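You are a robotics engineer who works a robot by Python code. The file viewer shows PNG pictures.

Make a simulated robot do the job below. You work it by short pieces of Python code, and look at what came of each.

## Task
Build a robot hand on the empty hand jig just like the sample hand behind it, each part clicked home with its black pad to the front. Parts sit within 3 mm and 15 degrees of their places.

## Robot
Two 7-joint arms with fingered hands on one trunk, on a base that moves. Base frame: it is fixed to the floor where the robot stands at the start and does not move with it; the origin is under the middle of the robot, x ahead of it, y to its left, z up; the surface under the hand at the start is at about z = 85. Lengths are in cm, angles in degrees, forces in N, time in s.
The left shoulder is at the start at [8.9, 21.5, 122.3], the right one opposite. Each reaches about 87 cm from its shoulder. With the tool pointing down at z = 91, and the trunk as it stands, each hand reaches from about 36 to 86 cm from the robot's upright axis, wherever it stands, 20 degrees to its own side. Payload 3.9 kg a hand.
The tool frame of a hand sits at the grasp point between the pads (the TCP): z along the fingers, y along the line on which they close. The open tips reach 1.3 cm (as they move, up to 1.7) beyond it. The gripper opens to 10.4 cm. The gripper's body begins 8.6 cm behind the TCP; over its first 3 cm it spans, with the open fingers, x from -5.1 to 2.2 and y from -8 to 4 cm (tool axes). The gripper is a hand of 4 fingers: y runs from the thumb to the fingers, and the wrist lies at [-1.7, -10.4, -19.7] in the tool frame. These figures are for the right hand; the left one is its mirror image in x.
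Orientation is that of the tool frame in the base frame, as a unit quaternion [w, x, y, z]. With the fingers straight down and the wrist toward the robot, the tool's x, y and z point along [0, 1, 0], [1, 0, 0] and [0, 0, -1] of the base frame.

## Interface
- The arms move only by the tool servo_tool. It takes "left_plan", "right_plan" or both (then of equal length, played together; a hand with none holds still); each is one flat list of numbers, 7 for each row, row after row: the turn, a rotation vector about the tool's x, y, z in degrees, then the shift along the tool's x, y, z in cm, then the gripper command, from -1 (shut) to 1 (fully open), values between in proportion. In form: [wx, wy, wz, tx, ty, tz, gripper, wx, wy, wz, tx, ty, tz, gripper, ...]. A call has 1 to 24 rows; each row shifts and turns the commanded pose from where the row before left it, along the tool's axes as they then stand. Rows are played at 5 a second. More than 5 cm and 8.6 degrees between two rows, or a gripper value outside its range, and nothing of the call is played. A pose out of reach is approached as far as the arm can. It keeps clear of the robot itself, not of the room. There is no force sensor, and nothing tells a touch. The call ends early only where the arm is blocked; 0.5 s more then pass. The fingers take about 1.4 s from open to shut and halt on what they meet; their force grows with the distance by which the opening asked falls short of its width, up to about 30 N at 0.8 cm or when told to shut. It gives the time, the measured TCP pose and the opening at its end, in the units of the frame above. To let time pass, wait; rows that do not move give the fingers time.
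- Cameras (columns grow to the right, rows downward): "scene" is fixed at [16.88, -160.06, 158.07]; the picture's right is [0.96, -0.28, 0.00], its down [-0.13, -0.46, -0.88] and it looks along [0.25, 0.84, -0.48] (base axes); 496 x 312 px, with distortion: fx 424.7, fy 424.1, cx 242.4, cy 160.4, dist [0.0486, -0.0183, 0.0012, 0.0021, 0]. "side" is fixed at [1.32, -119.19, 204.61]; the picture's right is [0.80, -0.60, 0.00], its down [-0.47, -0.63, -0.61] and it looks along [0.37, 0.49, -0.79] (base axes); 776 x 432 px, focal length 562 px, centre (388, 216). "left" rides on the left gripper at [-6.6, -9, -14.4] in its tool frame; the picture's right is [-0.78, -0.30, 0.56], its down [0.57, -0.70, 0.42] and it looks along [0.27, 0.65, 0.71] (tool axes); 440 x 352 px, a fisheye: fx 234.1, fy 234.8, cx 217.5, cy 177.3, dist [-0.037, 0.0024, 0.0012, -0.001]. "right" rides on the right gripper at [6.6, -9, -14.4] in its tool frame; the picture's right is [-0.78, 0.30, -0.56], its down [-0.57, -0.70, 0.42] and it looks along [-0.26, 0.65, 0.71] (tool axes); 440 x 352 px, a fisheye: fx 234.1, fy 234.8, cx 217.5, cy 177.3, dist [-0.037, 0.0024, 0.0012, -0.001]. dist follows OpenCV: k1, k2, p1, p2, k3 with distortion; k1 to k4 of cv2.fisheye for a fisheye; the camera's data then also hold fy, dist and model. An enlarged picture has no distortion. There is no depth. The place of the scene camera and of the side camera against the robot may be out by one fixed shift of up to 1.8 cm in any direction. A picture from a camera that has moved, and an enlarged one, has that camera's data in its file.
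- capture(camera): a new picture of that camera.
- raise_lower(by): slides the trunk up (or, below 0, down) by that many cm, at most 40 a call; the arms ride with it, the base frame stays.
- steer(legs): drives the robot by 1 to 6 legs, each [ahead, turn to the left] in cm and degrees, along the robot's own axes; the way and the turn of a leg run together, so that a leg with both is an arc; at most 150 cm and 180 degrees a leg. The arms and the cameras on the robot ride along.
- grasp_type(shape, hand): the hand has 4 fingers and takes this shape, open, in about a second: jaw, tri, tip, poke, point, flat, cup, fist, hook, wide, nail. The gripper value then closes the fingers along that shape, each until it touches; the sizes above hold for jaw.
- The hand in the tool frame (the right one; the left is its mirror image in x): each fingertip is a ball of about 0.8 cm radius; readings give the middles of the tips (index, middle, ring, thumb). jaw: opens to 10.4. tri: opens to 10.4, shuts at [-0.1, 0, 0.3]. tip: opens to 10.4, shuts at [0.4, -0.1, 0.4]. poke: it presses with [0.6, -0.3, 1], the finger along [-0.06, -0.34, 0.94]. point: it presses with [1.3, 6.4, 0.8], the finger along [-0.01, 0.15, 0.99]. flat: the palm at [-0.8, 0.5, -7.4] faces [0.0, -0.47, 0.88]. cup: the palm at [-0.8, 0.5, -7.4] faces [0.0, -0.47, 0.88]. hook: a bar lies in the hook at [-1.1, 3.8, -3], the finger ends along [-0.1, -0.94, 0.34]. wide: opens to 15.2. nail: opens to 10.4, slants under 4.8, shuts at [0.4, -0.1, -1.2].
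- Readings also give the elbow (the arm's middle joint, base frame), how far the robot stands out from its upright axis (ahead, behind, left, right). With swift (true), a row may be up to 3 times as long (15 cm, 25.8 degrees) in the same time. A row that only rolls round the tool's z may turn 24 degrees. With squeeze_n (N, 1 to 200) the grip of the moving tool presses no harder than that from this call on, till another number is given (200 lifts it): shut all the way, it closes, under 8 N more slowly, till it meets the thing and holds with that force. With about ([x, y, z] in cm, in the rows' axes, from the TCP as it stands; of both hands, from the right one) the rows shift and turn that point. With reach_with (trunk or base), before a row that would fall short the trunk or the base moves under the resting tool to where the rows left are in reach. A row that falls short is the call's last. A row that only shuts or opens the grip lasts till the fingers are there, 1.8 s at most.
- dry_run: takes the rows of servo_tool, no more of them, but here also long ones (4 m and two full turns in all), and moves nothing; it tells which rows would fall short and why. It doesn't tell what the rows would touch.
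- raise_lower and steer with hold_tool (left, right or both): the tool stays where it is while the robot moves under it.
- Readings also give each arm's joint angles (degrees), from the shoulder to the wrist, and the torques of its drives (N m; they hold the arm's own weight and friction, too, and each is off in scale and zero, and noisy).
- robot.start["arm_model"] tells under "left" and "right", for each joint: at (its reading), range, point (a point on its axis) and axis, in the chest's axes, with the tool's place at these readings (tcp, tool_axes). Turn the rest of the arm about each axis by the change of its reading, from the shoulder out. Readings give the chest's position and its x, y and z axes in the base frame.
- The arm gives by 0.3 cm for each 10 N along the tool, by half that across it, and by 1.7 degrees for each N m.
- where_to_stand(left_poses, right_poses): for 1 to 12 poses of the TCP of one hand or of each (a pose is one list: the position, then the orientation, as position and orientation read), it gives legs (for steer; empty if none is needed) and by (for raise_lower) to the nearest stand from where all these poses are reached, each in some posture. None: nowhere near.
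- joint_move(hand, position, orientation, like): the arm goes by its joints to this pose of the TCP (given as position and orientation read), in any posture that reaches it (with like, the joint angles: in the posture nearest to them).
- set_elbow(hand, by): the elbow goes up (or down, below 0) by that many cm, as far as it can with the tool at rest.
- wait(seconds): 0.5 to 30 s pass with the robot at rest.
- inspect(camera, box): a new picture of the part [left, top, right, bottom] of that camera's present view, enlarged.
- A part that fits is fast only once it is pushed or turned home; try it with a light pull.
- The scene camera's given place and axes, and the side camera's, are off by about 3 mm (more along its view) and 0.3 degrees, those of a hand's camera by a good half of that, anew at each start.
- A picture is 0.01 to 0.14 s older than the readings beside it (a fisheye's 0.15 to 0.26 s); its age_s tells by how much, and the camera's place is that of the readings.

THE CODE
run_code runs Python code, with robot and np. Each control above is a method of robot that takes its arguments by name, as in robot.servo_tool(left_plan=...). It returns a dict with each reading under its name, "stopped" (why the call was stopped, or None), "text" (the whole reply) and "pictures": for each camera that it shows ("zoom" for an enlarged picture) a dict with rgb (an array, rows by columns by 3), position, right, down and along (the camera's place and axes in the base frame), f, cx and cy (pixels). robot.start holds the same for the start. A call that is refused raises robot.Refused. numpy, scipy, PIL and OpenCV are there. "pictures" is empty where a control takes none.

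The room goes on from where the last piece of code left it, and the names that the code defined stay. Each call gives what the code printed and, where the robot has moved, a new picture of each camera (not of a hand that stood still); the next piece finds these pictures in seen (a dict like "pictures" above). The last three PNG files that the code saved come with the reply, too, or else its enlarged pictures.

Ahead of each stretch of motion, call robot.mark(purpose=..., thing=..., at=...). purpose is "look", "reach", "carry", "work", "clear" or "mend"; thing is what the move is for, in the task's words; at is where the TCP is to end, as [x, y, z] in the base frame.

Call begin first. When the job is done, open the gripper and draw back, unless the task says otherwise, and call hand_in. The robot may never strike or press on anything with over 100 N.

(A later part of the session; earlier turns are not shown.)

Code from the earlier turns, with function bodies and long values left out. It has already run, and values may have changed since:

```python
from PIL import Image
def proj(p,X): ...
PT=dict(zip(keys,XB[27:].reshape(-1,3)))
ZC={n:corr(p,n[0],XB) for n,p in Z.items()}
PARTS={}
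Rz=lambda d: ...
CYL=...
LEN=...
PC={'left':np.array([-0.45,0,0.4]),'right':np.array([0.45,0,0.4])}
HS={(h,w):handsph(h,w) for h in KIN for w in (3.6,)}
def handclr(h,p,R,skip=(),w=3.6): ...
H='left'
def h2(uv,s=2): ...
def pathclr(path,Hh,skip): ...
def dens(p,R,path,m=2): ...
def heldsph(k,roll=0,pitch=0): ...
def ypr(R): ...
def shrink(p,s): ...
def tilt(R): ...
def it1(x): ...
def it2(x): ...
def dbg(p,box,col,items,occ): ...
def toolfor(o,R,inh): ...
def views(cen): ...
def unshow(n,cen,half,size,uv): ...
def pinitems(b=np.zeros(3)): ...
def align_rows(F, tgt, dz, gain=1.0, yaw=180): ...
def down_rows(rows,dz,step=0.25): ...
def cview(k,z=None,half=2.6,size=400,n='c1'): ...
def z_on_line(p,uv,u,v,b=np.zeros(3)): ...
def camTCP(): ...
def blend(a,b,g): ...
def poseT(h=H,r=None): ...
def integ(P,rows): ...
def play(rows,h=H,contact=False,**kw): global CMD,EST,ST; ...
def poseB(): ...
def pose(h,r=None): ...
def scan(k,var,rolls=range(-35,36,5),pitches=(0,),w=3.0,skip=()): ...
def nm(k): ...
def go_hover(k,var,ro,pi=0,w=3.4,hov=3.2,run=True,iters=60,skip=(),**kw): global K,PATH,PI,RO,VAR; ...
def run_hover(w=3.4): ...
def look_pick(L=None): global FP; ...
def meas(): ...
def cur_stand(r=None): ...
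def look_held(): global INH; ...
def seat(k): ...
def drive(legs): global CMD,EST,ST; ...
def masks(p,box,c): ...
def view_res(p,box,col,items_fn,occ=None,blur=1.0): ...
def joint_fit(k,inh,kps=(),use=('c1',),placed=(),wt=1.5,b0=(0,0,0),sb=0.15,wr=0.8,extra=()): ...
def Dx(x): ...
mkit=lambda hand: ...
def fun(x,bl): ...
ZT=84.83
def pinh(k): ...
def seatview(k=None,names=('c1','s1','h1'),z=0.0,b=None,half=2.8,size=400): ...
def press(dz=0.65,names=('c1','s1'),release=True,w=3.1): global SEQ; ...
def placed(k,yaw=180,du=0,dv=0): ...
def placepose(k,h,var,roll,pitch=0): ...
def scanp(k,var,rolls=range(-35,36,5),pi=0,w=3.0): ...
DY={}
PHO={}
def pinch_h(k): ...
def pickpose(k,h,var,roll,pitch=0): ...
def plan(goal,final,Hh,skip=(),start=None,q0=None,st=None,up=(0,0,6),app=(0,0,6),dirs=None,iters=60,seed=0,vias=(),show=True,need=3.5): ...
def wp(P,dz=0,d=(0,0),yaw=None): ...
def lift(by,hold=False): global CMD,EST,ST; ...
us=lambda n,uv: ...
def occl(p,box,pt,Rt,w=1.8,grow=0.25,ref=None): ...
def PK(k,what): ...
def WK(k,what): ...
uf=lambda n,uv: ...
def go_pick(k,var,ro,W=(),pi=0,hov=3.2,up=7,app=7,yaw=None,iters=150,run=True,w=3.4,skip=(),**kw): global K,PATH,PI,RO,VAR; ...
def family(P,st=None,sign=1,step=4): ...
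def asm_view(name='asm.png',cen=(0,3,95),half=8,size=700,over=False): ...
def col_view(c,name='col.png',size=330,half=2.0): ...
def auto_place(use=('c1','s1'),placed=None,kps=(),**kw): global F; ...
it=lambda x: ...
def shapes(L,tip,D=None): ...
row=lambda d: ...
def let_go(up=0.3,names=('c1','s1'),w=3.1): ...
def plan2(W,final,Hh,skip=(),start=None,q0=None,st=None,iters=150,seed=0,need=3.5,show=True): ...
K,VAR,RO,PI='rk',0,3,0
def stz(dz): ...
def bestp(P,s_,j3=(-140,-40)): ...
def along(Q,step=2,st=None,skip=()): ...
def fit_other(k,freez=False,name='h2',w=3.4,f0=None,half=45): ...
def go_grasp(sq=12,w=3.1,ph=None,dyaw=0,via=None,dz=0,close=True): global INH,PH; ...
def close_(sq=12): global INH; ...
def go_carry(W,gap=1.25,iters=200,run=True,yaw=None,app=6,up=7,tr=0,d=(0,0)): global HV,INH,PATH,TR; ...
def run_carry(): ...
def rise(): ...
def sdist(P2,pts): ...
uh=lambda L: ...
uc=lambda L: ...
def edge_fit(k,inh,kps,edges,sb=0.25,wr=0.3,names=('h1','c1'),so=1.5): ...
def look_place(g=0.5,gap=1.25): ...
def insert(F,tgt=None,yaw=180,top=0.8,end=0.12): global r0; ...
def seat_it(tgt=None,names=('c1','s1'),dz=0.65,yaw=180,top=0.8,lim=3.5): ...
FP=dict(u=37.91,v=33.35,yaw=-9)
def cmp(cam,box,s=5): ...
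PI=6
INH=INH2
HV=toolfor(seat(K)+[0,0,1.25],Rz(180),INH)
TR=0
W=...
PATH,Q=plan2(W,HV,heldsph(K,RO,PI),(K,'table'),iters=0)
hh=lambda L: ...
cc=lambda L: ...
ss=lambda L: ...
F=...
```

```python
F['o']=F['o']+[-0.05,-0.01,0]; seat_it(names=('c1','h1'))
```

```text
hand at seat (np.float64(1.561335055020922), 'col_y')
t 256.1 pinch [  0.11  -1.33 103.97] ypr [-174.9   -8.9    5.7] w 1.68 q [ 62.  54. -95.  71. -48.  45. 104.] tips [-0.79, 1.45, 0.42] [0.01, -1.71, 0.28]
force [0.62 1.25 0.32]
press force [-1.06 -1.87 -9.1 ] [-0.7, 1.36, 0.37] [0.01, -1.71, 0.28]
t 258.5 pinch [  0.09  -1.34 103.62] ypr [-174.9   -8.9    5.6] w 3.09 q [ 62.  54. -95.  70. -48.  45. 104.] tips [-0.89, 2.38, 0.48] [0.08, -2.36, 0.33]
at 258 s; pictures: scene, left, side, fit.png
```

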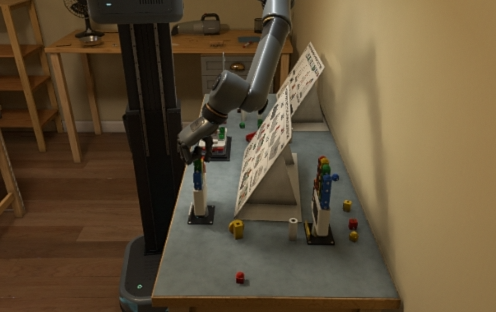

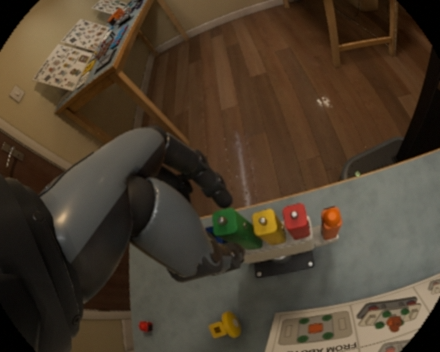

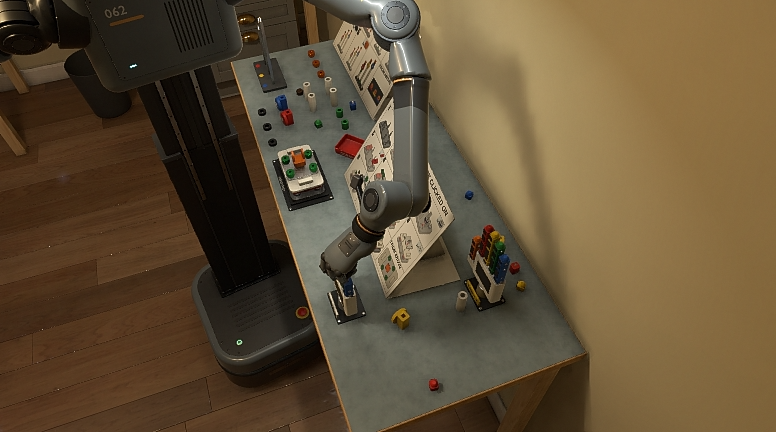

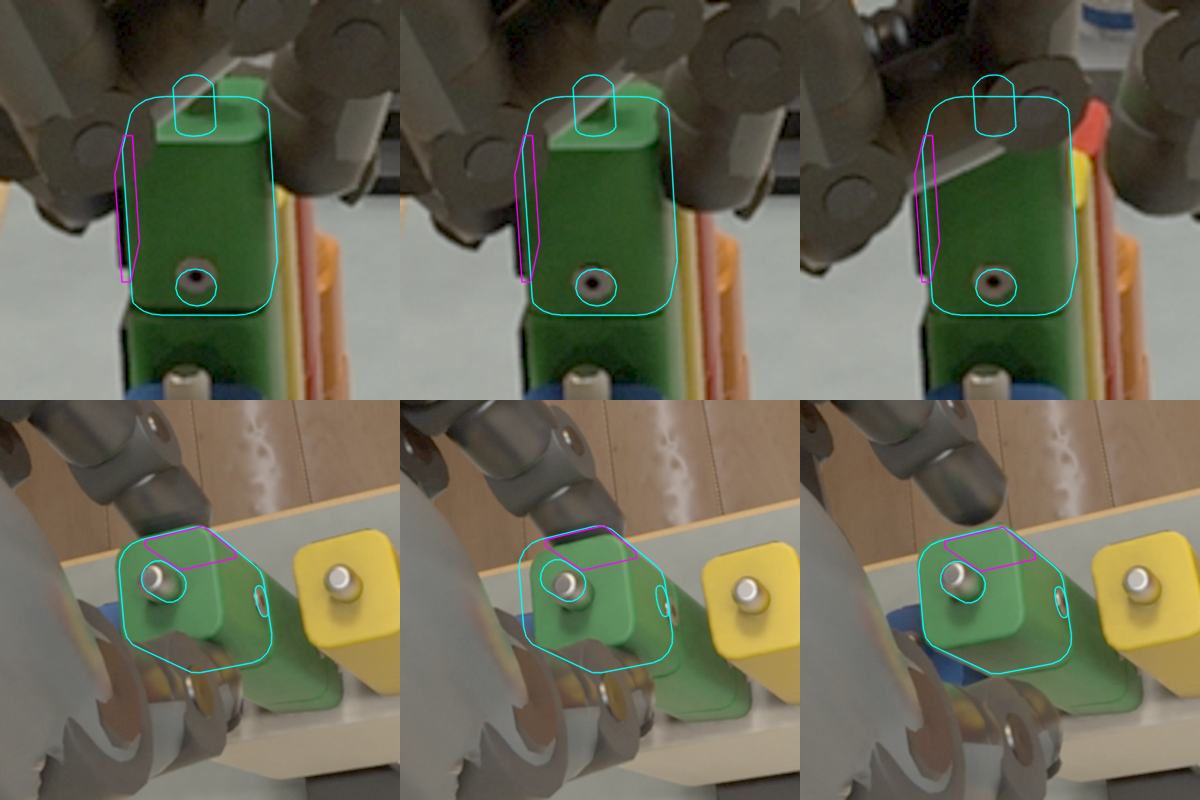

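```python
LEN['gl']=3.96; LEN['gm']=2.70; placed('gm',179); DY['bm']=4; PHO['bm']=1.45
for v in(0,2):
    scan('bm',v,range(-20,21,10),[0]); scanp('bm',v,range(-20,31,10))
for v,ro in((0,0),(2,15)):
    print(v,ro); family(pickpose('bm',H,v,ro,0),sign=1)
```

```text
bm v0 yaw 80 p0: -20:-1.2w2 -10:-1.1w2 0:-0.7w2 10:-0.0w2 20:-0.5board2
bm place v0: -20:1.2col_g -10:1.1col_g 0:1.1col_g 10:1.1col_g 20:1.0col_g 30:0.9col_g
bm v2 yaw -100 p0: -20:-0.6board2 -10:0.1board2 0:1.0board2 10:1.6w2 20:0.6w2
bm place v2: -20:-1.0pin_g -10:-0.6pin_g 0:-0.0pin_g 10:0.5pin_g 20:0.9col_g 30:1.2col_g
0 0
   [  25.   69. -143.   80.  -68.    9.   -2.] 5.0 board2 29.8
   [  17.   74. -127.   80.  -83.   17.    5.] 4.9 board2 30.4
   [   5.   78. -109.   80.  -92.   23.    6.] 4.9 board2 30.4
   [ -5.  79. -95.  81. -97.  28.   5.] 4.9 board2 30.4
   [ -17.   79.  -78.   81. -102.   33.    3.] 4.9 board2 30.4
   [ -29.   77.  -61.   81. -107.   39.    1.] 5.0 board2 30.4
   [ -48.   65.  -28.   81. -121.   51.   -8.] 5.2 board2 27.4
   [ -57.   45.   -2.   82. -137.   64.  -20.] 5.8 board2 22.0
   [ -58.   29.   14.   84. -151.   72.  -33.] 6.8 board2 16.0
   [  15.  -16.  131.   98.  144.   58. -113.] 6.8 board1 3.4
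2 15
   [ -19.   63. -108.   77.  107.   80.  -29.] 6.8 board1 25.2
   [-28.  64. -94.  77.  99.  73. -30.] 6.8 board1 25.2
   [-37.  64. -79.  78.  91.  68. -31.] 6.8 board1 25.2
   [-46.  62. -65.  77.  83.  62. -31.] 6.8 board1 25.2
   [-58.  54. -44.  76.  67.  52. -27.] 6.8 board1 23.8
   [-62.  13.  15.  59. -26.  47.  17.] 6.2 posts 8.0
   [-58.   7.  27.  56. -41.  51.  23.] 6.0 posts 6.3
   [-54.   2.  40.  55. -56.  57.  28.] 6.1 posts 5.1
   [-47.  -3.  57.  54. -73.  64.  31.] 6.7 posts 4.3
   [-39.  -6.  75.  53. -89.  71.  32.] 6.8 board1 4.0
   [ -33.   -7.   89.   54. -101.   77.   31.] 6.8 board1 4.0
   [ -25.   -7.  106.   54. -114.   83.   29.] 6.8 board1 4.0
   [ -17.   -5.  122.   56. -127.   89.   27.] 6.8 board1 5.1
at 258 s; pictures: none, as the robot has not moved
```

```python
print({k:np.round(CYL[k],1) for k in('w1','w2','w3','w4','gA','gB')}); scan('bm',2,range(6,19,2),[-6,0,6]); scanp('bm',2,range(6,19,2))
Q=go_pick('bm',2,13,[(4,25,110,175,-3,2),(10,48,106,175,3,0),(19,65,102,225,10,0)],pi=0,up=5,app=8,yaw=264,run=False,iters=300,w=3.2); print(np.round(Q[::4])); along(Q)
print(pathclr(dens(*poseT(),PATH),HS[(H,3.0)],('bm','table'))[0].round(1)[::2])
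```

```text
{'w1': array([11.6, 69.8,  1.1, 90.9]), 'w2': array([18.6, 69.7,  1.1, 90.9]), 'w3': array([11.7, 75.4,  1.1, 90.9]), 'w4': array([18.6, 75.4,  1.1, 90.9]), 'gA': array([18.6, 64.2,  1.1, 87.3]), 'gB': array([18.6, 58.6,  1.1, 87.3])}
bm v2 yaw -100 p-6: 6:1.6board2 8:1.8w2 10:1.6w2 12:1.4w2 14:1.2w2 16:1.0w2 18:0.8w2
bm v2 yaw -100 p0: 6:1.6board2 8:1.8board2 10:1.6w2 12:1.4w2 14:1.2w2 16:1.0w2 18:0.8w2
bm v2 yaw -100 p6: 6:1.5board2 8:1.7board2 10:1.6w2 12:1.5w2 14:1.3w2 16:1.1w2 18:1.0w2
bm place v2: 6:0.3pin_g 8:0.4pin_g 10:0.5pin_g 12:0.6col_g 14:0.7col_g 16:0.8col_g 18:0.8col_g
cost 26.0 rows 27 ik True hand 0.4 col_g (short 0.0) arm 6.8 board1 (end 6.8) self 16.3 jm 3 dq 20 qend [ -11.   60. -122.   76.  113.   84.  -25.]
[[0, -1, 109, -174, -9, 6], [5, 25, 110, 175, -1, 1], [10, 48, 106, 169, 5, 0], [21, 65, 101, 225, 8, 0], [24, 66, 95, 264, 13, 0]]
[[  63.   54.  -95.   71.  -49.   46.  105.]
 [  65.   63.  -95.   82.  -51.   45.  108.]
 [  60.   78.  -95.  102.  -54.   39.  104.]
 [  51.   94.  -96.  118.  -53.   33.   91.]
 [  40.  108.  -99.  129.  -46.   27.   66.]
 [  32.  118. -111.  135.  -29.   22.   29.]
 [  34.  122. -132.  135.  -11.   22.   -8.]
 [  33.  121. -144.  131.   19.   29.  -39.]
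 [  23.  111. -144.  123.   47.   46.  -54.]
 [  13.   98. -144.  112.   64.   67.  -53.]
 [   3.   87. -141.  103.   79.   82.  -46.]
 [  -3.   80. -135.   99.   93.   88.  -38.]
 [  -7.   74. -128.   95.  106.   89.  -31.]
 [  -9.   67. -124.   86.  111.   87.  -27.]
 [ -11.   60. -122.   76.  113.   84.  -25.]]
6.8bo 6.8bo 6.8bo 6.8bo 6.8bo 6.8bo 6.8bo 6.8bo 6.8bo 6.8bo 6.8bo 6.8bo 6.8bo 6.8bo 6.8bo 6.8bo 6.8bo 6.8bo 6.8bo 6.8bo 6.8bo 6.8bo 6.8bo 6.8bo 6.8bo 6.8bo 6.8bo 6.8bo 6.8bo
[0.4 1.1 2.8 5.6 7.8 7.8 7.8 7.8 7.8 7.8 7.8 7.8 7.8 7.8 7.8 7.8 7.8 7.8 7.8 7.8 7.8 7.8 7.  6.  4.7 3.5 2.7]
at 258 s; pictures: none, as the robot has not moved
```

```python
run_hover(3.2)
```

```text
t 264.9 pinch [23.54 66.22 89.4 ] ypr [-96.1  13.   -0.2] w 3.16 q [ -17.   68. -112.   84.  105.   81.  -28.] tips [-0.89, 2.38, 0.48] [0.11, -2.49, 0.31]
seen at [23.48 66.24 82.73] map [23.56 66.08 79.88] cost 74
at 265 s; pictures: scene, left, side, fit.png
```

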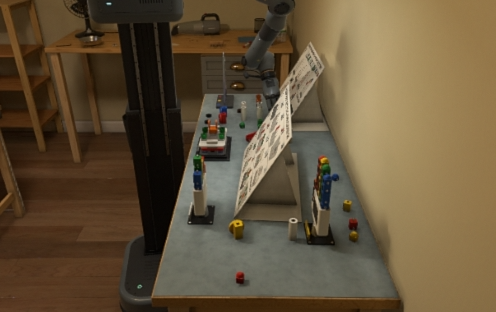

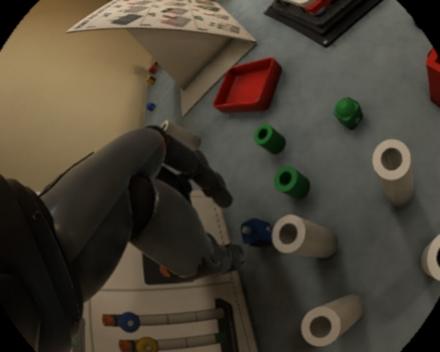

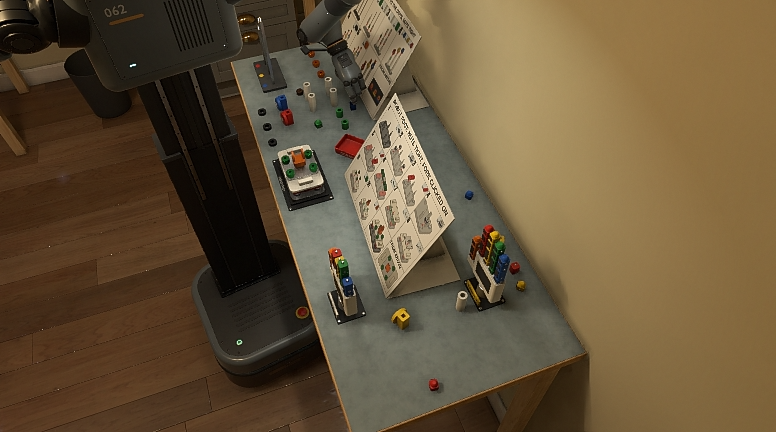

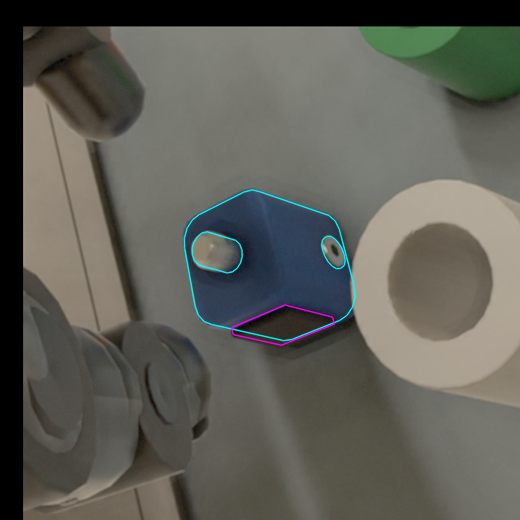

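```python
g=fit_other('gt',half=36); g[1].shape; Image.fromarray(g[1]).save('gt.png'); GT=g[0]
go_grasp(dyaw=4,w=3.1)
```

```text
gt seen at [  11.01   62.21 -167.7 ] map [  11.09   62.03 -167.7 ] cost 477
rows 3 ik True arm 6.8 board2 self 25.3 hand 1.1 w2 @2 jm 34 q [ -17.   62. -110.   77.  108.   79.  -25.]
t 267.1 pinch [23.49 66.28 86.31] ypr [-93.3  13.    0.1] w 1.8 q [ -18.   63. -109.   77.  108.   79.  -26.] tips [-0.8, 1.48, 0.46] [0.14, -1.68, 0.19]
in hand: shift [ 0.9  -0.35  0.1 ] yaw,tilt [80.2  0.3  6.2] was [82.7  0.  -0. ] cost 1020
at 267 s; pictures: scene, left, side, gt.png, fit.png
```

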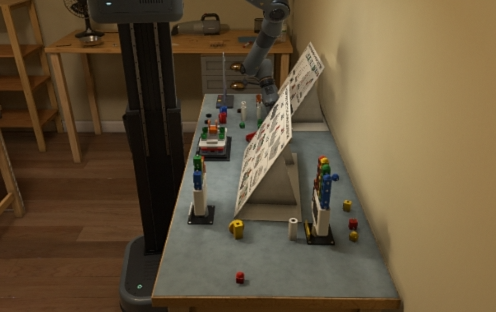

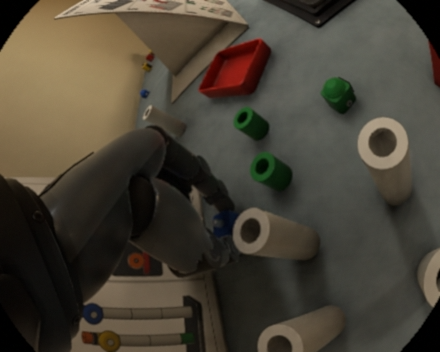

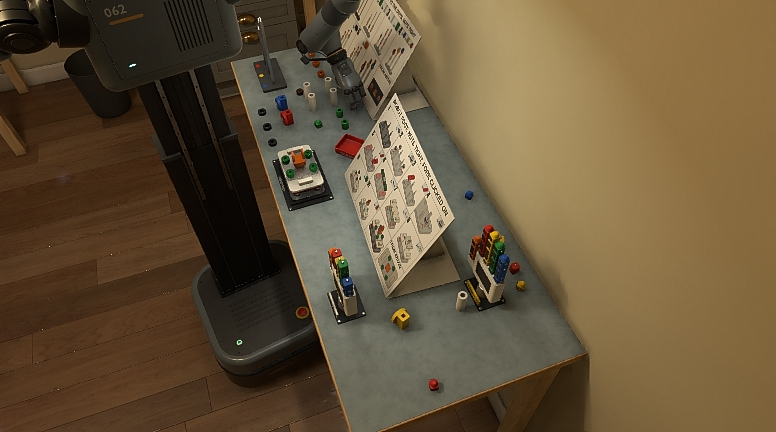

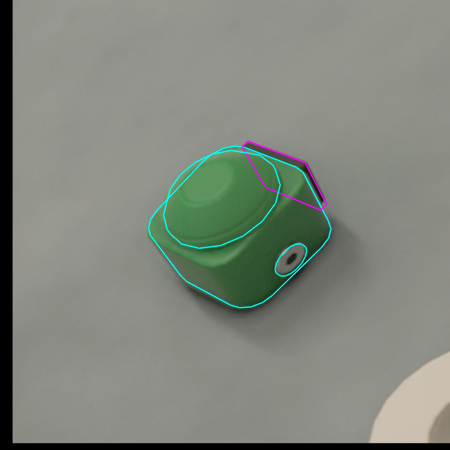

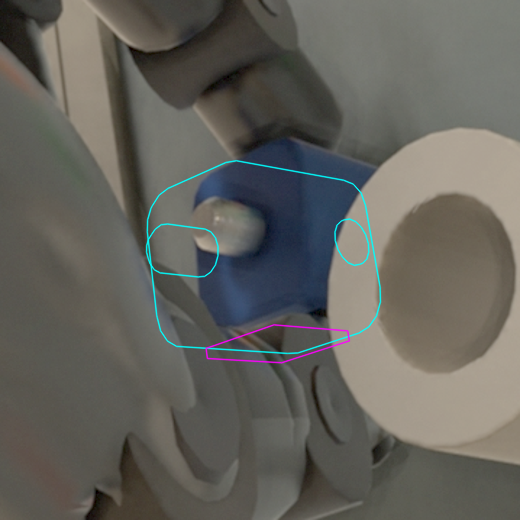

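```python
PARTS['gt'].update(u=GT[0],v=GT[1],yaw=GT[2])
p,R=poseT(); INH2=(R.T@(np.array([FP['u'],FP['v'],ZT+0.1])-p),R.T@Rz(FP['yaw']-2.5))
def go_carry(W,gap=1.25,iters=200,run=True,yaw=None,app=6,up=7,tr=0,d=(0,0),off=(0,0),ya=None):
    global INH,PATH,HV,TR
    TR=tr; INH=INH2; HV=toolfor(seat(K)+[off[0],off[1],gap+tr],Rz(180),INH); a=wp(poseT(),up,d,yaw=ya); y=yaw if yaw is not None else W[-1][3] if len(W) else a[3]
    PATH,Q=plan2([a]+list(W)+[wp(HV,app,yaw=y),wp(HV,0,yaw=y)],HV,heldsph(K,RO,PI),(K,'table'),iters=iters)
    if run: run_carry()
    return Q
Q=go_carry([(20,64,102,225,10,0),(13,52,106,155,6,0),(9,34,110,90,6,0),(3,10,112,35,10,0)],up=9,ya=266,app=7,yaw=0,off=(0,-0.2),run=False,iters=300); print(np.round(Q[::4])); along(Q); print(ypr(HV[1]))
print(pathclr(dens(*poseT(),PATH),heldsph(K,RO,PI),('bm','table'))[0].round(1)[::2])
```

```text
cost 14.0 rows 37 ik True hand 0.6 pin_b (short 0.0) arm 4.4 board1 (end 6.8) self 16.5 jm 14 dq 20 qend [  76.   20. -103.   43.  -94.   96.  -45.]
[[24, 66, 93, 267, 12, 1], [20, 63, 100, 229, 9, -1], [15, 52, 99, 140, 4, 2], [8, 34, 108, 80, 10, 1], [3, 10, 108, 32, 15, -1], [0, -3, 111, 5, 12, 0]]
[[ -18.   64. -110.   79.  108.   79.  -26.]
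 [ -16.   75. -113.   93.  104.   81.  -30.]
 [ -14.   82. -118.   99.   91.   81.  -37.]
 [ -10.   89. -122.  104.   77.   77.  -44.]
 [  -5.   95. -124.  107.   66.   67.  -51.]
 [   0.   99. -124.  111.   55.   55.  -55.]
 [   5.  103. -123.  114.   43.   42.  -56.]
 [  10.  106. -122.  117.   26.   31.  -50.]
 [  17.  106. -122.  117.   -2.   23.  -33.]
 [  28.  105. -123.  116.  -39.   26.   -4.]
 [  39.  106. -119.  119.  -66.   38.   16.]
 [  48.  103. -114.  123.  -77.   52.   23.]
 [  55.   96. -109.  124.  -80.   66.   23.]
 [  62.   82. -104.  117.  -79.   78.   19.]
 [  67.   66. -102.  103.  -79.   88.    8.]
 [  72.   52. -101.   87.  -81.   96.   -7.]
 [  78.   40. -101.   73.  -87.  101.  -24.]
 [  80.   30. -102.   58.  -93.   99.  -39.]
 [  76.   21. -103.   44.  -94.   97.  -45.]
 [  76.   20. -103.   43.  -94.   96.  -45.]]
6.8bo 6.8bo 6.8bo 6.8bo 6.8bo 6.8bo 6.8bo 6.8bo 6.8bo 6.8bo 6.8bo 6.8bo 6.8bo 6.8bo 6.8bo 6.8bo 6.8bo 6.5bo 5.8bo 5.5bo 4.4bo 5.6bo 6.8bo 6.8bo 6.8bo 6.8bo 6.8bo 6.8bo 6.8bo 6.8bo 6.8bo 6.8bo 6.8bo 6.8bo 6.8bo 6.8bo 6.8bo 6.8bo 6.8bo
[ 6.45 12.97  0.09]
[1.3 2.3 3.6 4.8 5.7 6.9 7.8 7.8 7.8 7.8 7.8 7.8 7.8 7.8 7.8 7.8 7.8 7.  5.8 6.  4.7 4.6 6.2 7.8 7.8 7.8 7.8 7.8 7.8 7.8 7.8 6.4 5.1 3.4 2.4 0.8 0.7]
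at 267 s; pictures: none, as the robot has not moved
```

```python
run_carry(); look_place()
```

```text
t 275.6 pinch [ -0.02  -4.02 104.  ] ypr [ 6.4 13.   0.1] w 1.68 q [ 74.  21. -99.  43. -98.  98. -46.] tips [-0.8, 1.48, 0.46] [-0.01, -1.75, 0.27]
at 276 s; pictures: scene, left, side, h1.png, fit.png
```

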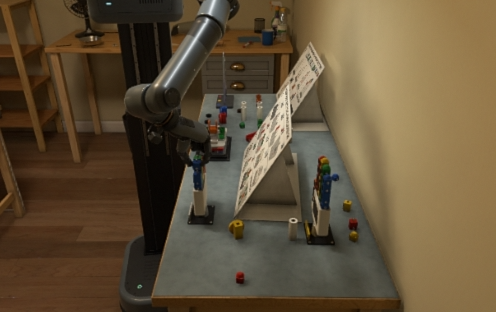

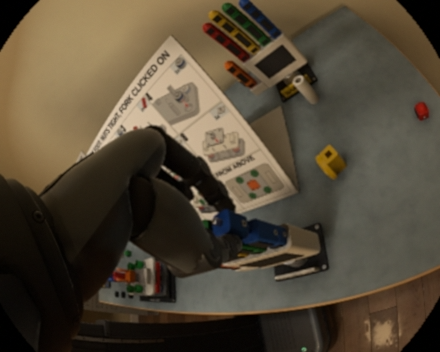

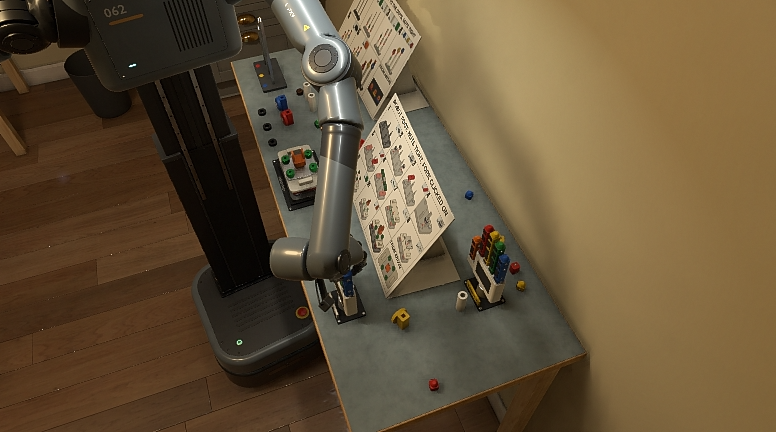

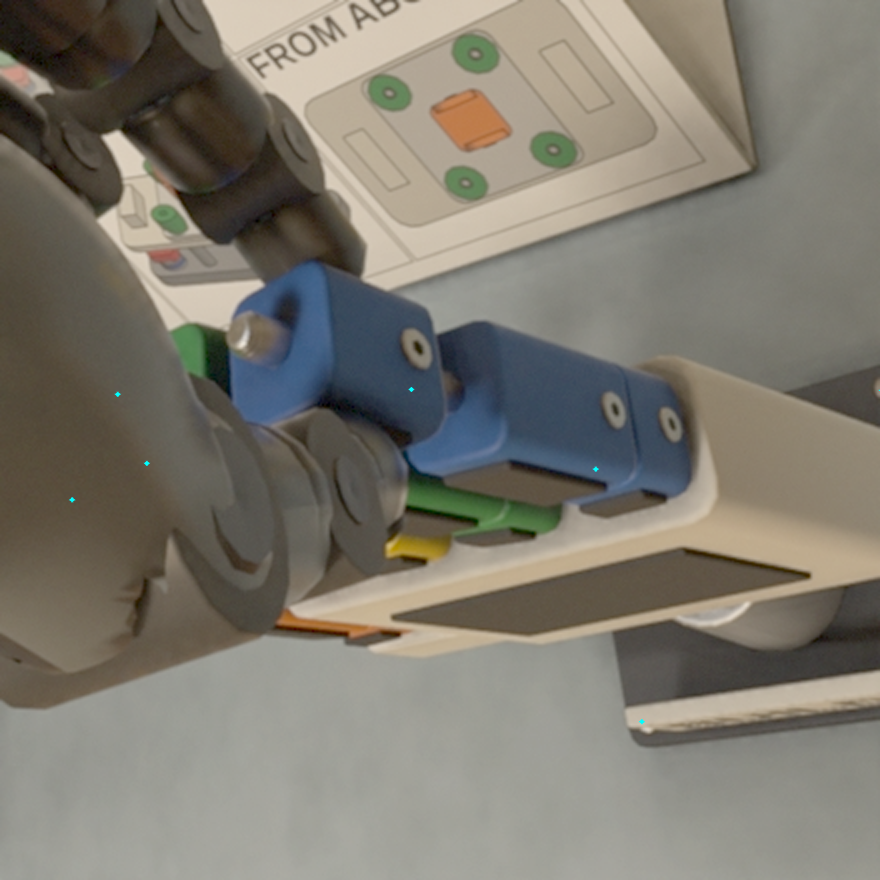

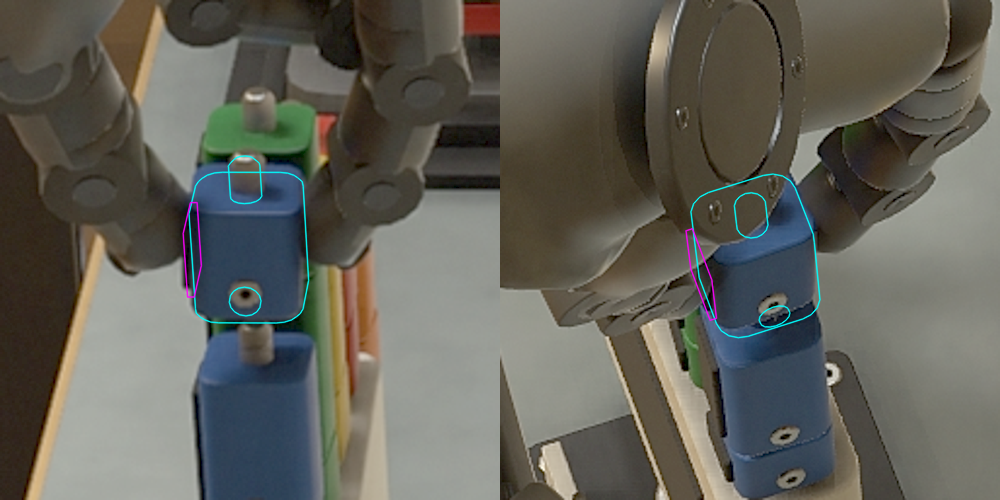

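```python
F=edge_fit(K,INH,[('h1',WK('bl','rivR'),h2((614,409))),('h1',WK('bk','rivR'),h2((670,424))),('h1',PK(K,'top'),h2((240,334))),('h1',PK(K,'rivR'),h2((417,347))),
 ('c1',PK(K,'rivR'),us('c1',(245,295))),('c1',PK(K,'top'),us('c1',(249,158))),
 ('s1',PK(K,'rivR'),us('s1',(272,306))),('s1',WK('bl','rivR'),us('s1',(285,436))),('s1',WK('bk','rivR'),us('s1',(291,480)))],
 [('h1',None,'body',hh([(270,283),(315,262),(370,283),(420,305),(231,345),(232,390),(442,395),(428,437)])),('h1','bl','body',hh([(460,327),(485,321),(550,343),(610,364),(425,472)])),
  ('c1',None,'body',cc([(192,280),(308,290),(220,321),(280,320),(215,164),(285,164)])),('c1','bl','body',cc([(199,400),(202,470),(318,400),(321,470),(225,332),(295,332)]))],names=('h1','c1','s1'))
print(proj(ZC['c1'],WK('gm','top'))[0]-us('c1',(259,94)))
```

```text
part-seat [-0.04  0.04  1.25] yaw,tilt u,v [-177.2    2.2   -0.7] bias [ 0.03 -0.08 -0.07] px [-0.6  0.8  0.8  0.5  0.8  1.1] cost 17.5 res [0.1, 0.5, 0.3, 0.9, -0.1, -0.6, 0.3, 1.3, 0.7, 1.1, -0.9, -0.7, 0.2, -0.6, -0.1, 0.4, -0.3, 0.1, 0.0, 0.3, 0.2, -0.9, -0.3, 0.3, -0.0, 1.6, -0.6, 0.1, -0.0, -0.2, -0.1, -0.5, 0.8, 0.5, -0.1, 0.3, 0.6, -0.1, 0.8, -0.2, -0.8, -0.5, -0.4]
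[0.3  0.06]
at 276 s; pictures: fit.png
```

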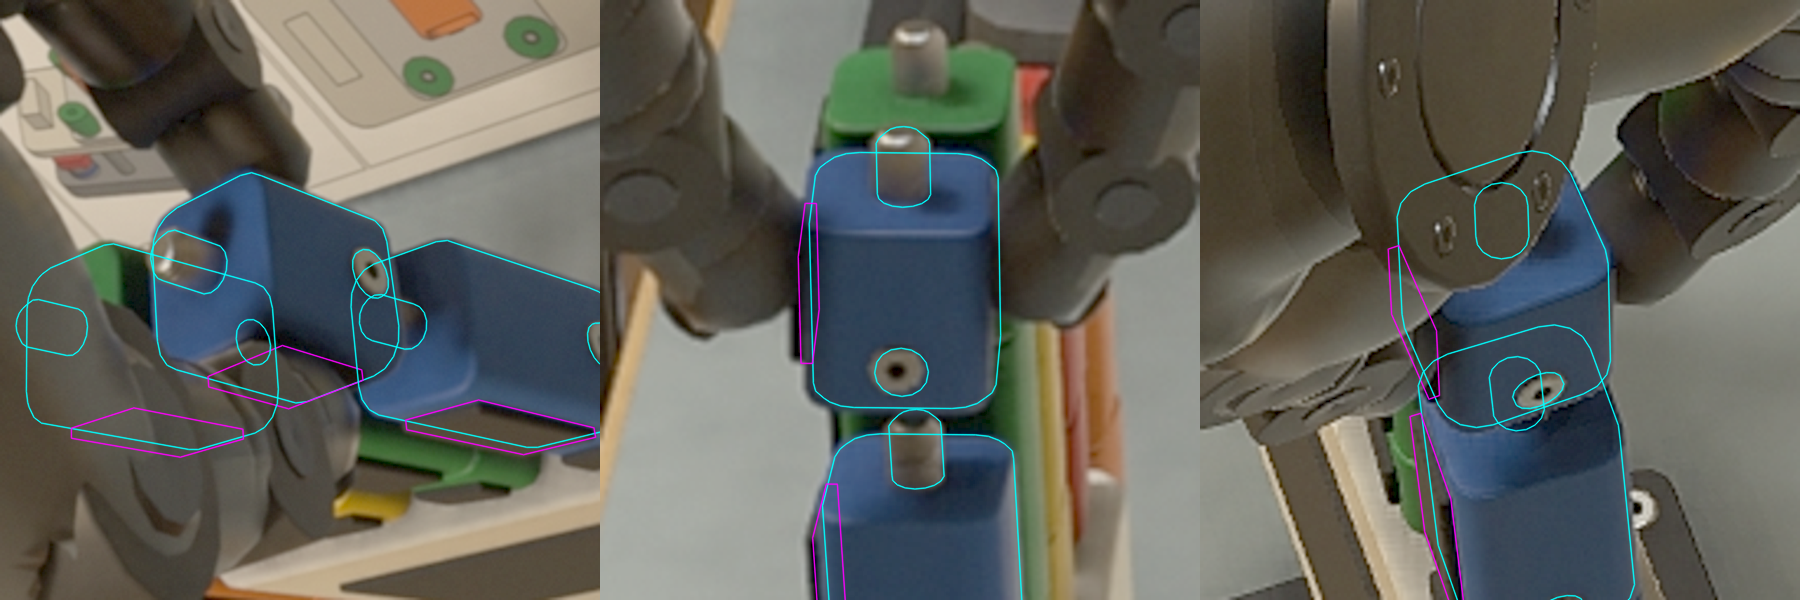

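```python
seat_it(names=('c1','s1'))
```

```text
hand at seat (np.float64(0.5534308222969078), 'col_g')
t 276.9 pinch [ -0.04  -4.03 102.87] ypr [ 3.7 12.  -2. ] w 1.68 q [  74.   19. -101.   42. -100.   97.  -45.] tips [-0.8, 1.48, 0.46] [-0.01, -1.75, 0.27]
force [-0.74 -0.2  -0.69]
press force [-0.16  1.05 -9.46] [-0.72, 1.3, 0.44] [0.11, -1.71, 0.36]
t 279.3 pinch [ -0.05  -4.03 102.51] ypr [ 3.6 12.  -2. ] w 3.1 q [  73.   18. -101.   41. -100.   96.  -45.] tips [-0.88, 2.36, 0.33] [0.0, -2.43, 0.29]
at 279 s; pictures: scene, left, side, fit.png
```

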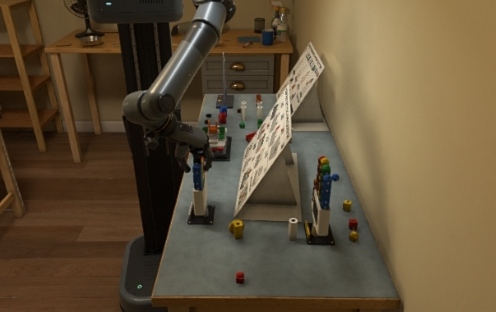

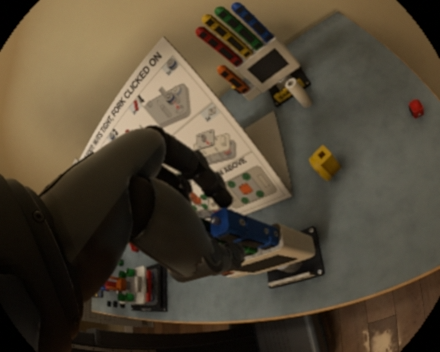

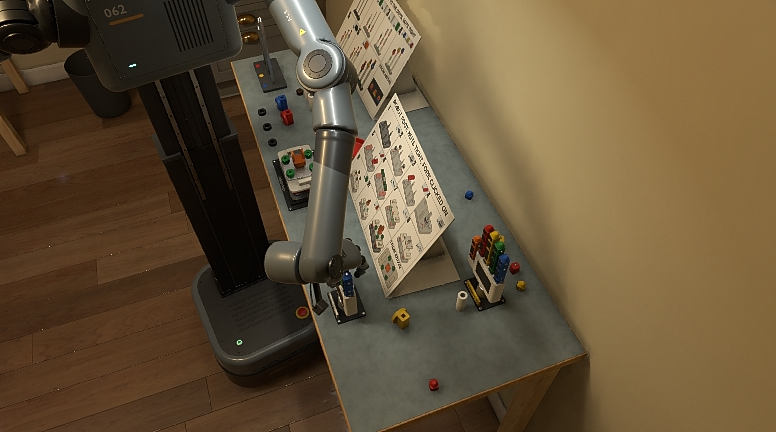

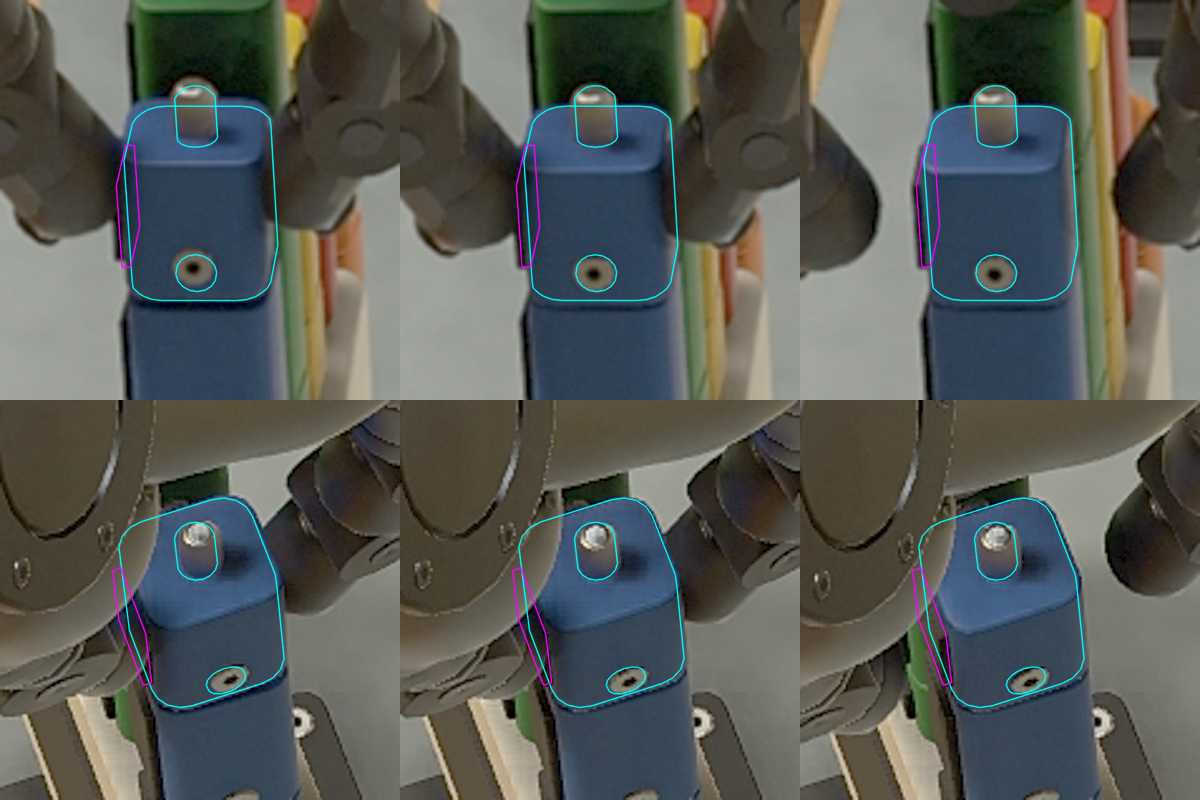

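```python
placed('bm',180); DY['bt']=4; print(pinch_h('bt'),pinch_h('ot'),PHO,LEN['ot'])
scan('bt',0,range(-20,21,5),[-5,0]); scanp('bt',0,range(-20,21,10)); scan('bt',2,range(-20,41,10),[0]);
for ro,pi in((-5,0),(0,0),(5,0),(10,0)):
    P=pickpose('bt',H,0,ro,pi); print(ro,pi,handclr(H,*P,skip=('bt',),w=3.0),bestp(P,cur_stand()))
print(shapes(1.52,True)['body'][:,2].max(),[ (k,np.round(v[:,2].min(),2),np.round(v[:,2].max(),2)) for k,v in shapes(1.52,True).items()])
```

```text
0.98 1.15 {'ol': 2.9, 'rk': 1.0, 'ot': 1.15, 'yk': 1.0, 'gl': 3.2, 'gm': 1.85, 'bm': 1.45} 1.98
bt v0 yaw 40 p-5: -20:1.8board1 -15:2.6board1 -10:2.6wall -5:2.4wall 0:2.2wall 5:2.0wall 10:1.7wall 15:1.5wall 20:1.2wall
bt v0 yaw 40 p0: -20:2.3board1 -15:2.6wall -10:2.4wall -5:2.2wall 0:1.9wall 5:1.7wall 10:1.5wall 15:1.2wall 20:0.7wall
bt place v0: -20:1.2col_g -10:1.1col_g 0:1.1col_g 10:1.1col_g 20:1.1col_g
bt v2 yaw -140 p0: -20:-10.8wall -10:-8.5wall 0:-6.0wall 10:-3.6wall 20:-1.3wall 30:0.9wall 40:2.9wall
-5 0 (np.float64(0.028527191889655024), 'table') ([39, 51, -103, 28, -88, 55, -42], np.float64(4.6), 'board1')
0 0 (np.float64(0.0299999999999907), 'table') ([38, 46, -102, 17, -82, 60, -53], np.float64(3.8), 'wall')
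5 0 (np.float64(0.0318533383011792), 'table') None
10 0 (np.float64(0.0340731017696394), 'table') None
1.43 [('body', np.float64(0.0), np.float64(1.43)), ('pad', np.float64(0.3), np.float64(1.33)), ('dome', np.float64(1.43), np.float64(2.15)), ('riv1', np.float64(0.22), np.float64(0.78)), ('riv-1', np.float64(0.22), np.float64(0.78))]
at 279 s; pictures: none, as the robot has not moved
```

```python
PHO['bt']=1.0
Q=go_pick('bt',0,-8,[(12,7,118,20,6,2),(29,17,119,35,-2,3),(39.5,20,110,42,-7,3)],pi=0,up=8,app=8,yaw=44,run=False,iters=300,w=3.2); print(np.round(Q[::4])); along(Q)
print(pathclr(dens(*poseT(),PATH),HS[(H,3.0)],('bt','table'))[0].round(1)[::2])
```

```text
cost 20.0 rows 19 ik True hand 0.5 col_b (short 0.0) arm 2.4 board1 (end 4.0) self 21.3 jm 15 dq 13 qend [  41.   53. -108.   33.  -88.   52.  -36.]
[[0, -4, 108, 3, 12, -1], [14, 6, 118, 16, 7, 2], [30, 17, 119, 31, -2, 3], [39, 20, 109, 54, -7, 4], [42, 20, 90, 48, -7, 0]]
[[  74.   19. -101.   43. -100.   97.  -45.]
 [  78.   31.  -99.   60.  -98.  100.  -40.]
 [  81.   52.  -99.   82.  -96.  100.  -33.]
 [  82.   71.  -99.   97.  -95.   99.  -30.]
 [  81.   89. -101.  106.  -99.   94.  -30.]
 [  78.  100. -103.  105. -101.   87.  -30.]
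 [  70.   96. -107.   91.  -97.   77.  -25.]
 [  61.   84. -110.   74.  -93.   67.  -24.]
 [  50.   68. -110.   54.  -89.   59.  -29.]
 [  45.   60. -110.   45.  -90.   54.  -31.]
 [  41.   53. -108.   33.  -88.   52.  -36.]]
6.8bo 6.8bo 6.8bo 6.8bo 6.8bo 6.8bo 6.8bo 6.8bo 6.8bo 6.8bo 6.8bo 6.8bo 6.8bo 6.2wa 5.2wa 4.6bo 2.5bo 2.5bo 2.5bo 2.9bo 4.0bo
[0.5 1.4 2.7 5.6 7.8 7.8 7.8 6.4 5.6 5.8 5.5 6.1 7.3 5.5 4.3 3.6 2.8 2.4 2.3]
at 279 s; pictures: none, as the robot has not moved
```

```python
run_hover(3.2); g=fit_other('bt',True,f0=FP,half=36)
```

```text
t 283.6 pinch [41.97 20.07 89.  ] ypr [44.  -8.1  0.1] w 3.1 q [  45.   61. -109.   47.  -92.   54.  -30.] tips [-0.88, 2.36, 0.33] [0.0, -2.43, 0.29]
seen at [42.1  20.05 40.15] map [41.95 19.95 40.  ] cost 345
bt seen at [42.16 20.48 39.93 -0.97] map [42.1  20.05 40.15] cost 548
at 284 s; pictures: scene, left, side, fit.png
```

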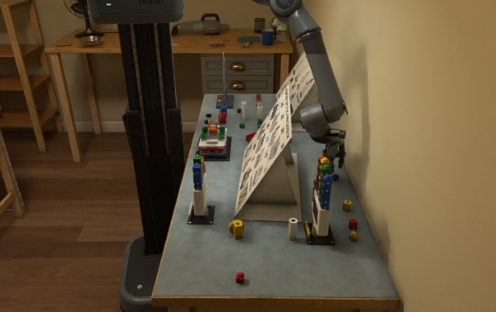

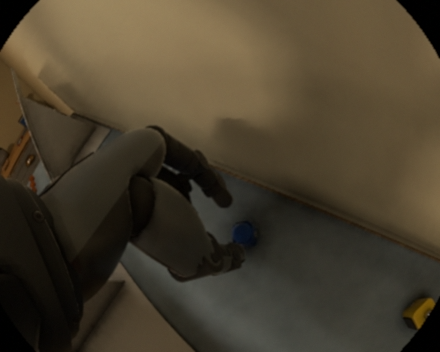

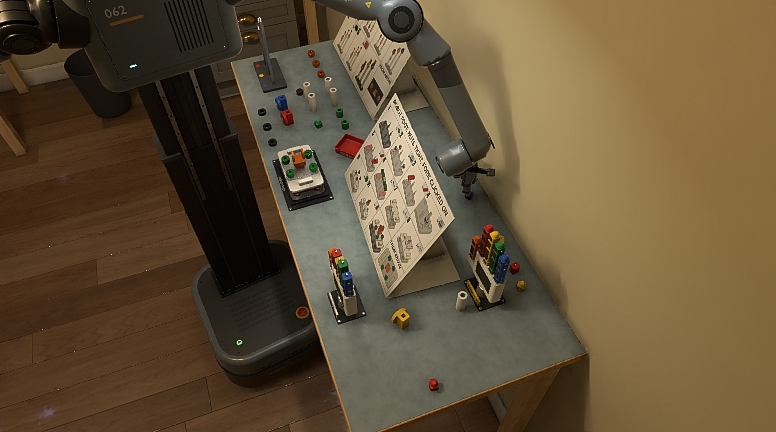

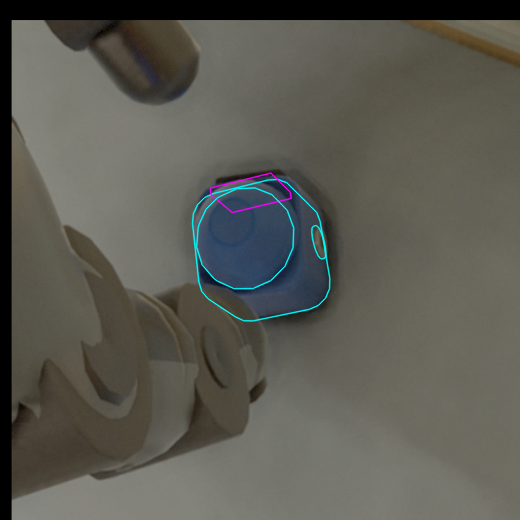

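```python
FP=dict(u=42.14,v=20.09,yaw=38); go_grasp(dyaw=4,w=3.1)
```

```text
rows 3 ik True arm 2.8 board1 self 26.6 hand 2.0 wall @1 jm 33 q [  41.   54. -107.   35.  -90.   51.  -36.]
t 286.0 pinch [42.21 20.16 85.86] ypr [42.  -7.9 -0. ] w 1.74 q [  41.   54. -108.   36.  -91.   51.  -35.] tips [-0.79, 1.26, 0.39] [0.14, -1.8, 0.23]
in hand: shift [-0.17 -0.07  0.03] yaw,tilt [38.6  3.   0.9] was [38.  0. -0.] cost 172
at 286 s; pictures: scene, left, side, fit.png
```

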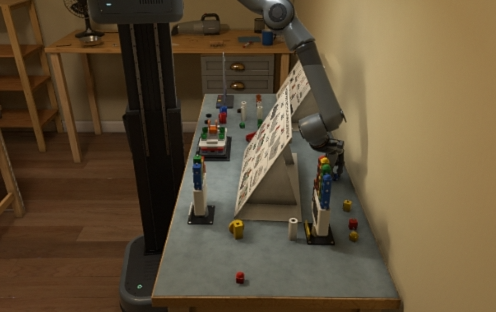

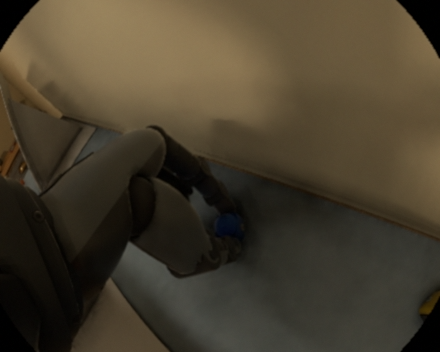

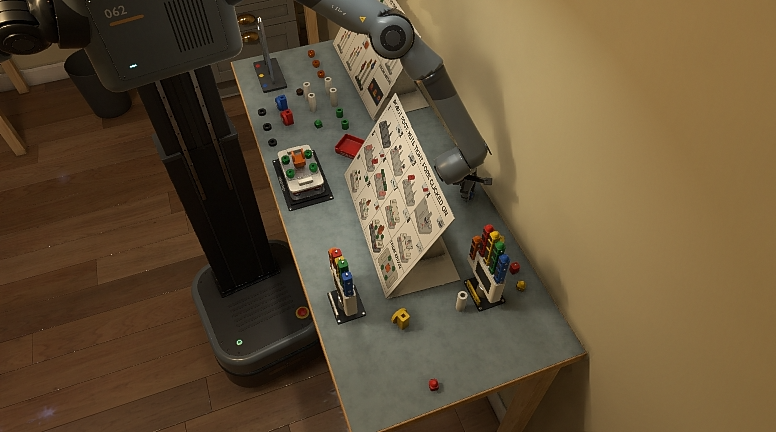

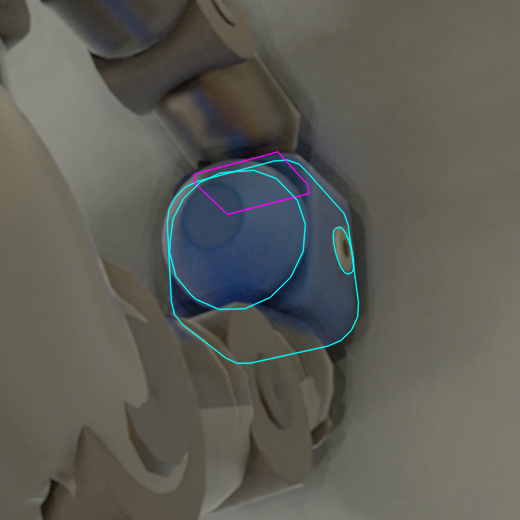

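```python
Q=go_carry([(40,20,108,54,-7,4),(30,17,120,62,-3,3),(14,9,121,105,-5,2),(3,0,116,155,-8,0)],up=6,app=5,yaw=180,off=(0,-0.15),run=False,iters=300); print(np.round(Q[::4])); along(Q); print(ypr(HV[1]))
print([np.round(p+R@PC[H],1).tolist() for p,R in PATH[:4]]);print(pathclr(dens(*poseT(),PATH),heldsph(K,RO,PI),('bt','table'))[0].round(1)[::2])
```

```text
cost 9.5 rows 27 ik True hand 0.6 pin_b (short 0.0) arm 3.5 board1 (end 6.8) self 26.6 jm 15 dq 14 qend [ 60.  51. -92.  62. -38.  53.  93.]
[[42, 20, 87, 51, -5, 0], [40, 20, 106, 61, -6, 5], [30, 18, 120, 63, -4, 1], [14, 10, 121, 102, -9, 2], [4, 1, 116, 158, -9, -1], [0, -4, 112, 183, -9, -3]]
[[  41.   54. -107.   35.  -89.   52.  -36.]
 [  43.   59. -105.   39.  -86.   59.  -35.]
 [  52.   76. -105.   63.  -88.   65.  -26.]
 [  61.   90. -104.   79.  -89.   74.  -21.]
 [  70.   96. -101.   92.  -89.   88.  -14.]
 [  75.   95.  -98.   96.  -84.   98.   -2.]
 [  76.   86.  -96.   94.  -74.   99.   20.]
 [  77.   77.  -94.   90.  -65.   97.   41.]
 [  75.   71.  -93.   83.  -57.   92.   54.]
 [  73.   67.  -93.   78.  -51.   85.   66.]
 [  70.   64.  -92.   74.  -46.   77.   78.]
 [  68.   61.  -91.   72.  -42.   66.   88.]
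 [  65.   57.  -91.   69.  -39.   56.   96.]
 [  61.   52.  -92.   63.  -38.   53.   93.]
 [  60.   51.  -92.   62.  -38.   53.   93.]]
4.0bo 4.3bo 3.8bo 3.5bo 3.6wa 4.0wa 5.0wa 6.8bo 6.8bo 6.8bo 6.8bo 6.8bo 6.8bo 6.8bo 6.8bo 6.8bo 6.8bo 6.8bo 6.8bo 6.8bo 6.8bo 6.8bo 6.8bo 6.8bo 6.8bo 6.8bo 6.8bo 6.8bo 6.8bo
[-176.59   -9.29   -2.84]
[[42.2, 20.1, 86.2], [42.2, 20.0, 87.2], [41.8, 20.0, 90.9], [41.2, 19.9, 95.6]]
[2.1 2.2 2.6 3.3 3.5 3.8 4.9 6.4 6.7 6.7 7.  7.2 7.8 7.8 7.8 7.8 7.8 7.8 7.8 7.8 7.8 7.8 7.8 7.  5.1 2.8 1.2]
at 286 s; pictures: none, as the robot has not moved
```

```python
run_carry(); look_place()
```

```text
t 292.5 pinch [ -0.29  -3.9  105.72] ypr [-176.7   -9.2   -2.7] w 1.76 q [ 60.  51. -92.  62. -38.  53.  93.] tips [-0.79, 1.26, 0.39] [0.14, -1.8, 0.23]
at 292 s; pictures: scene, left, side, h1.png, fit.png
```

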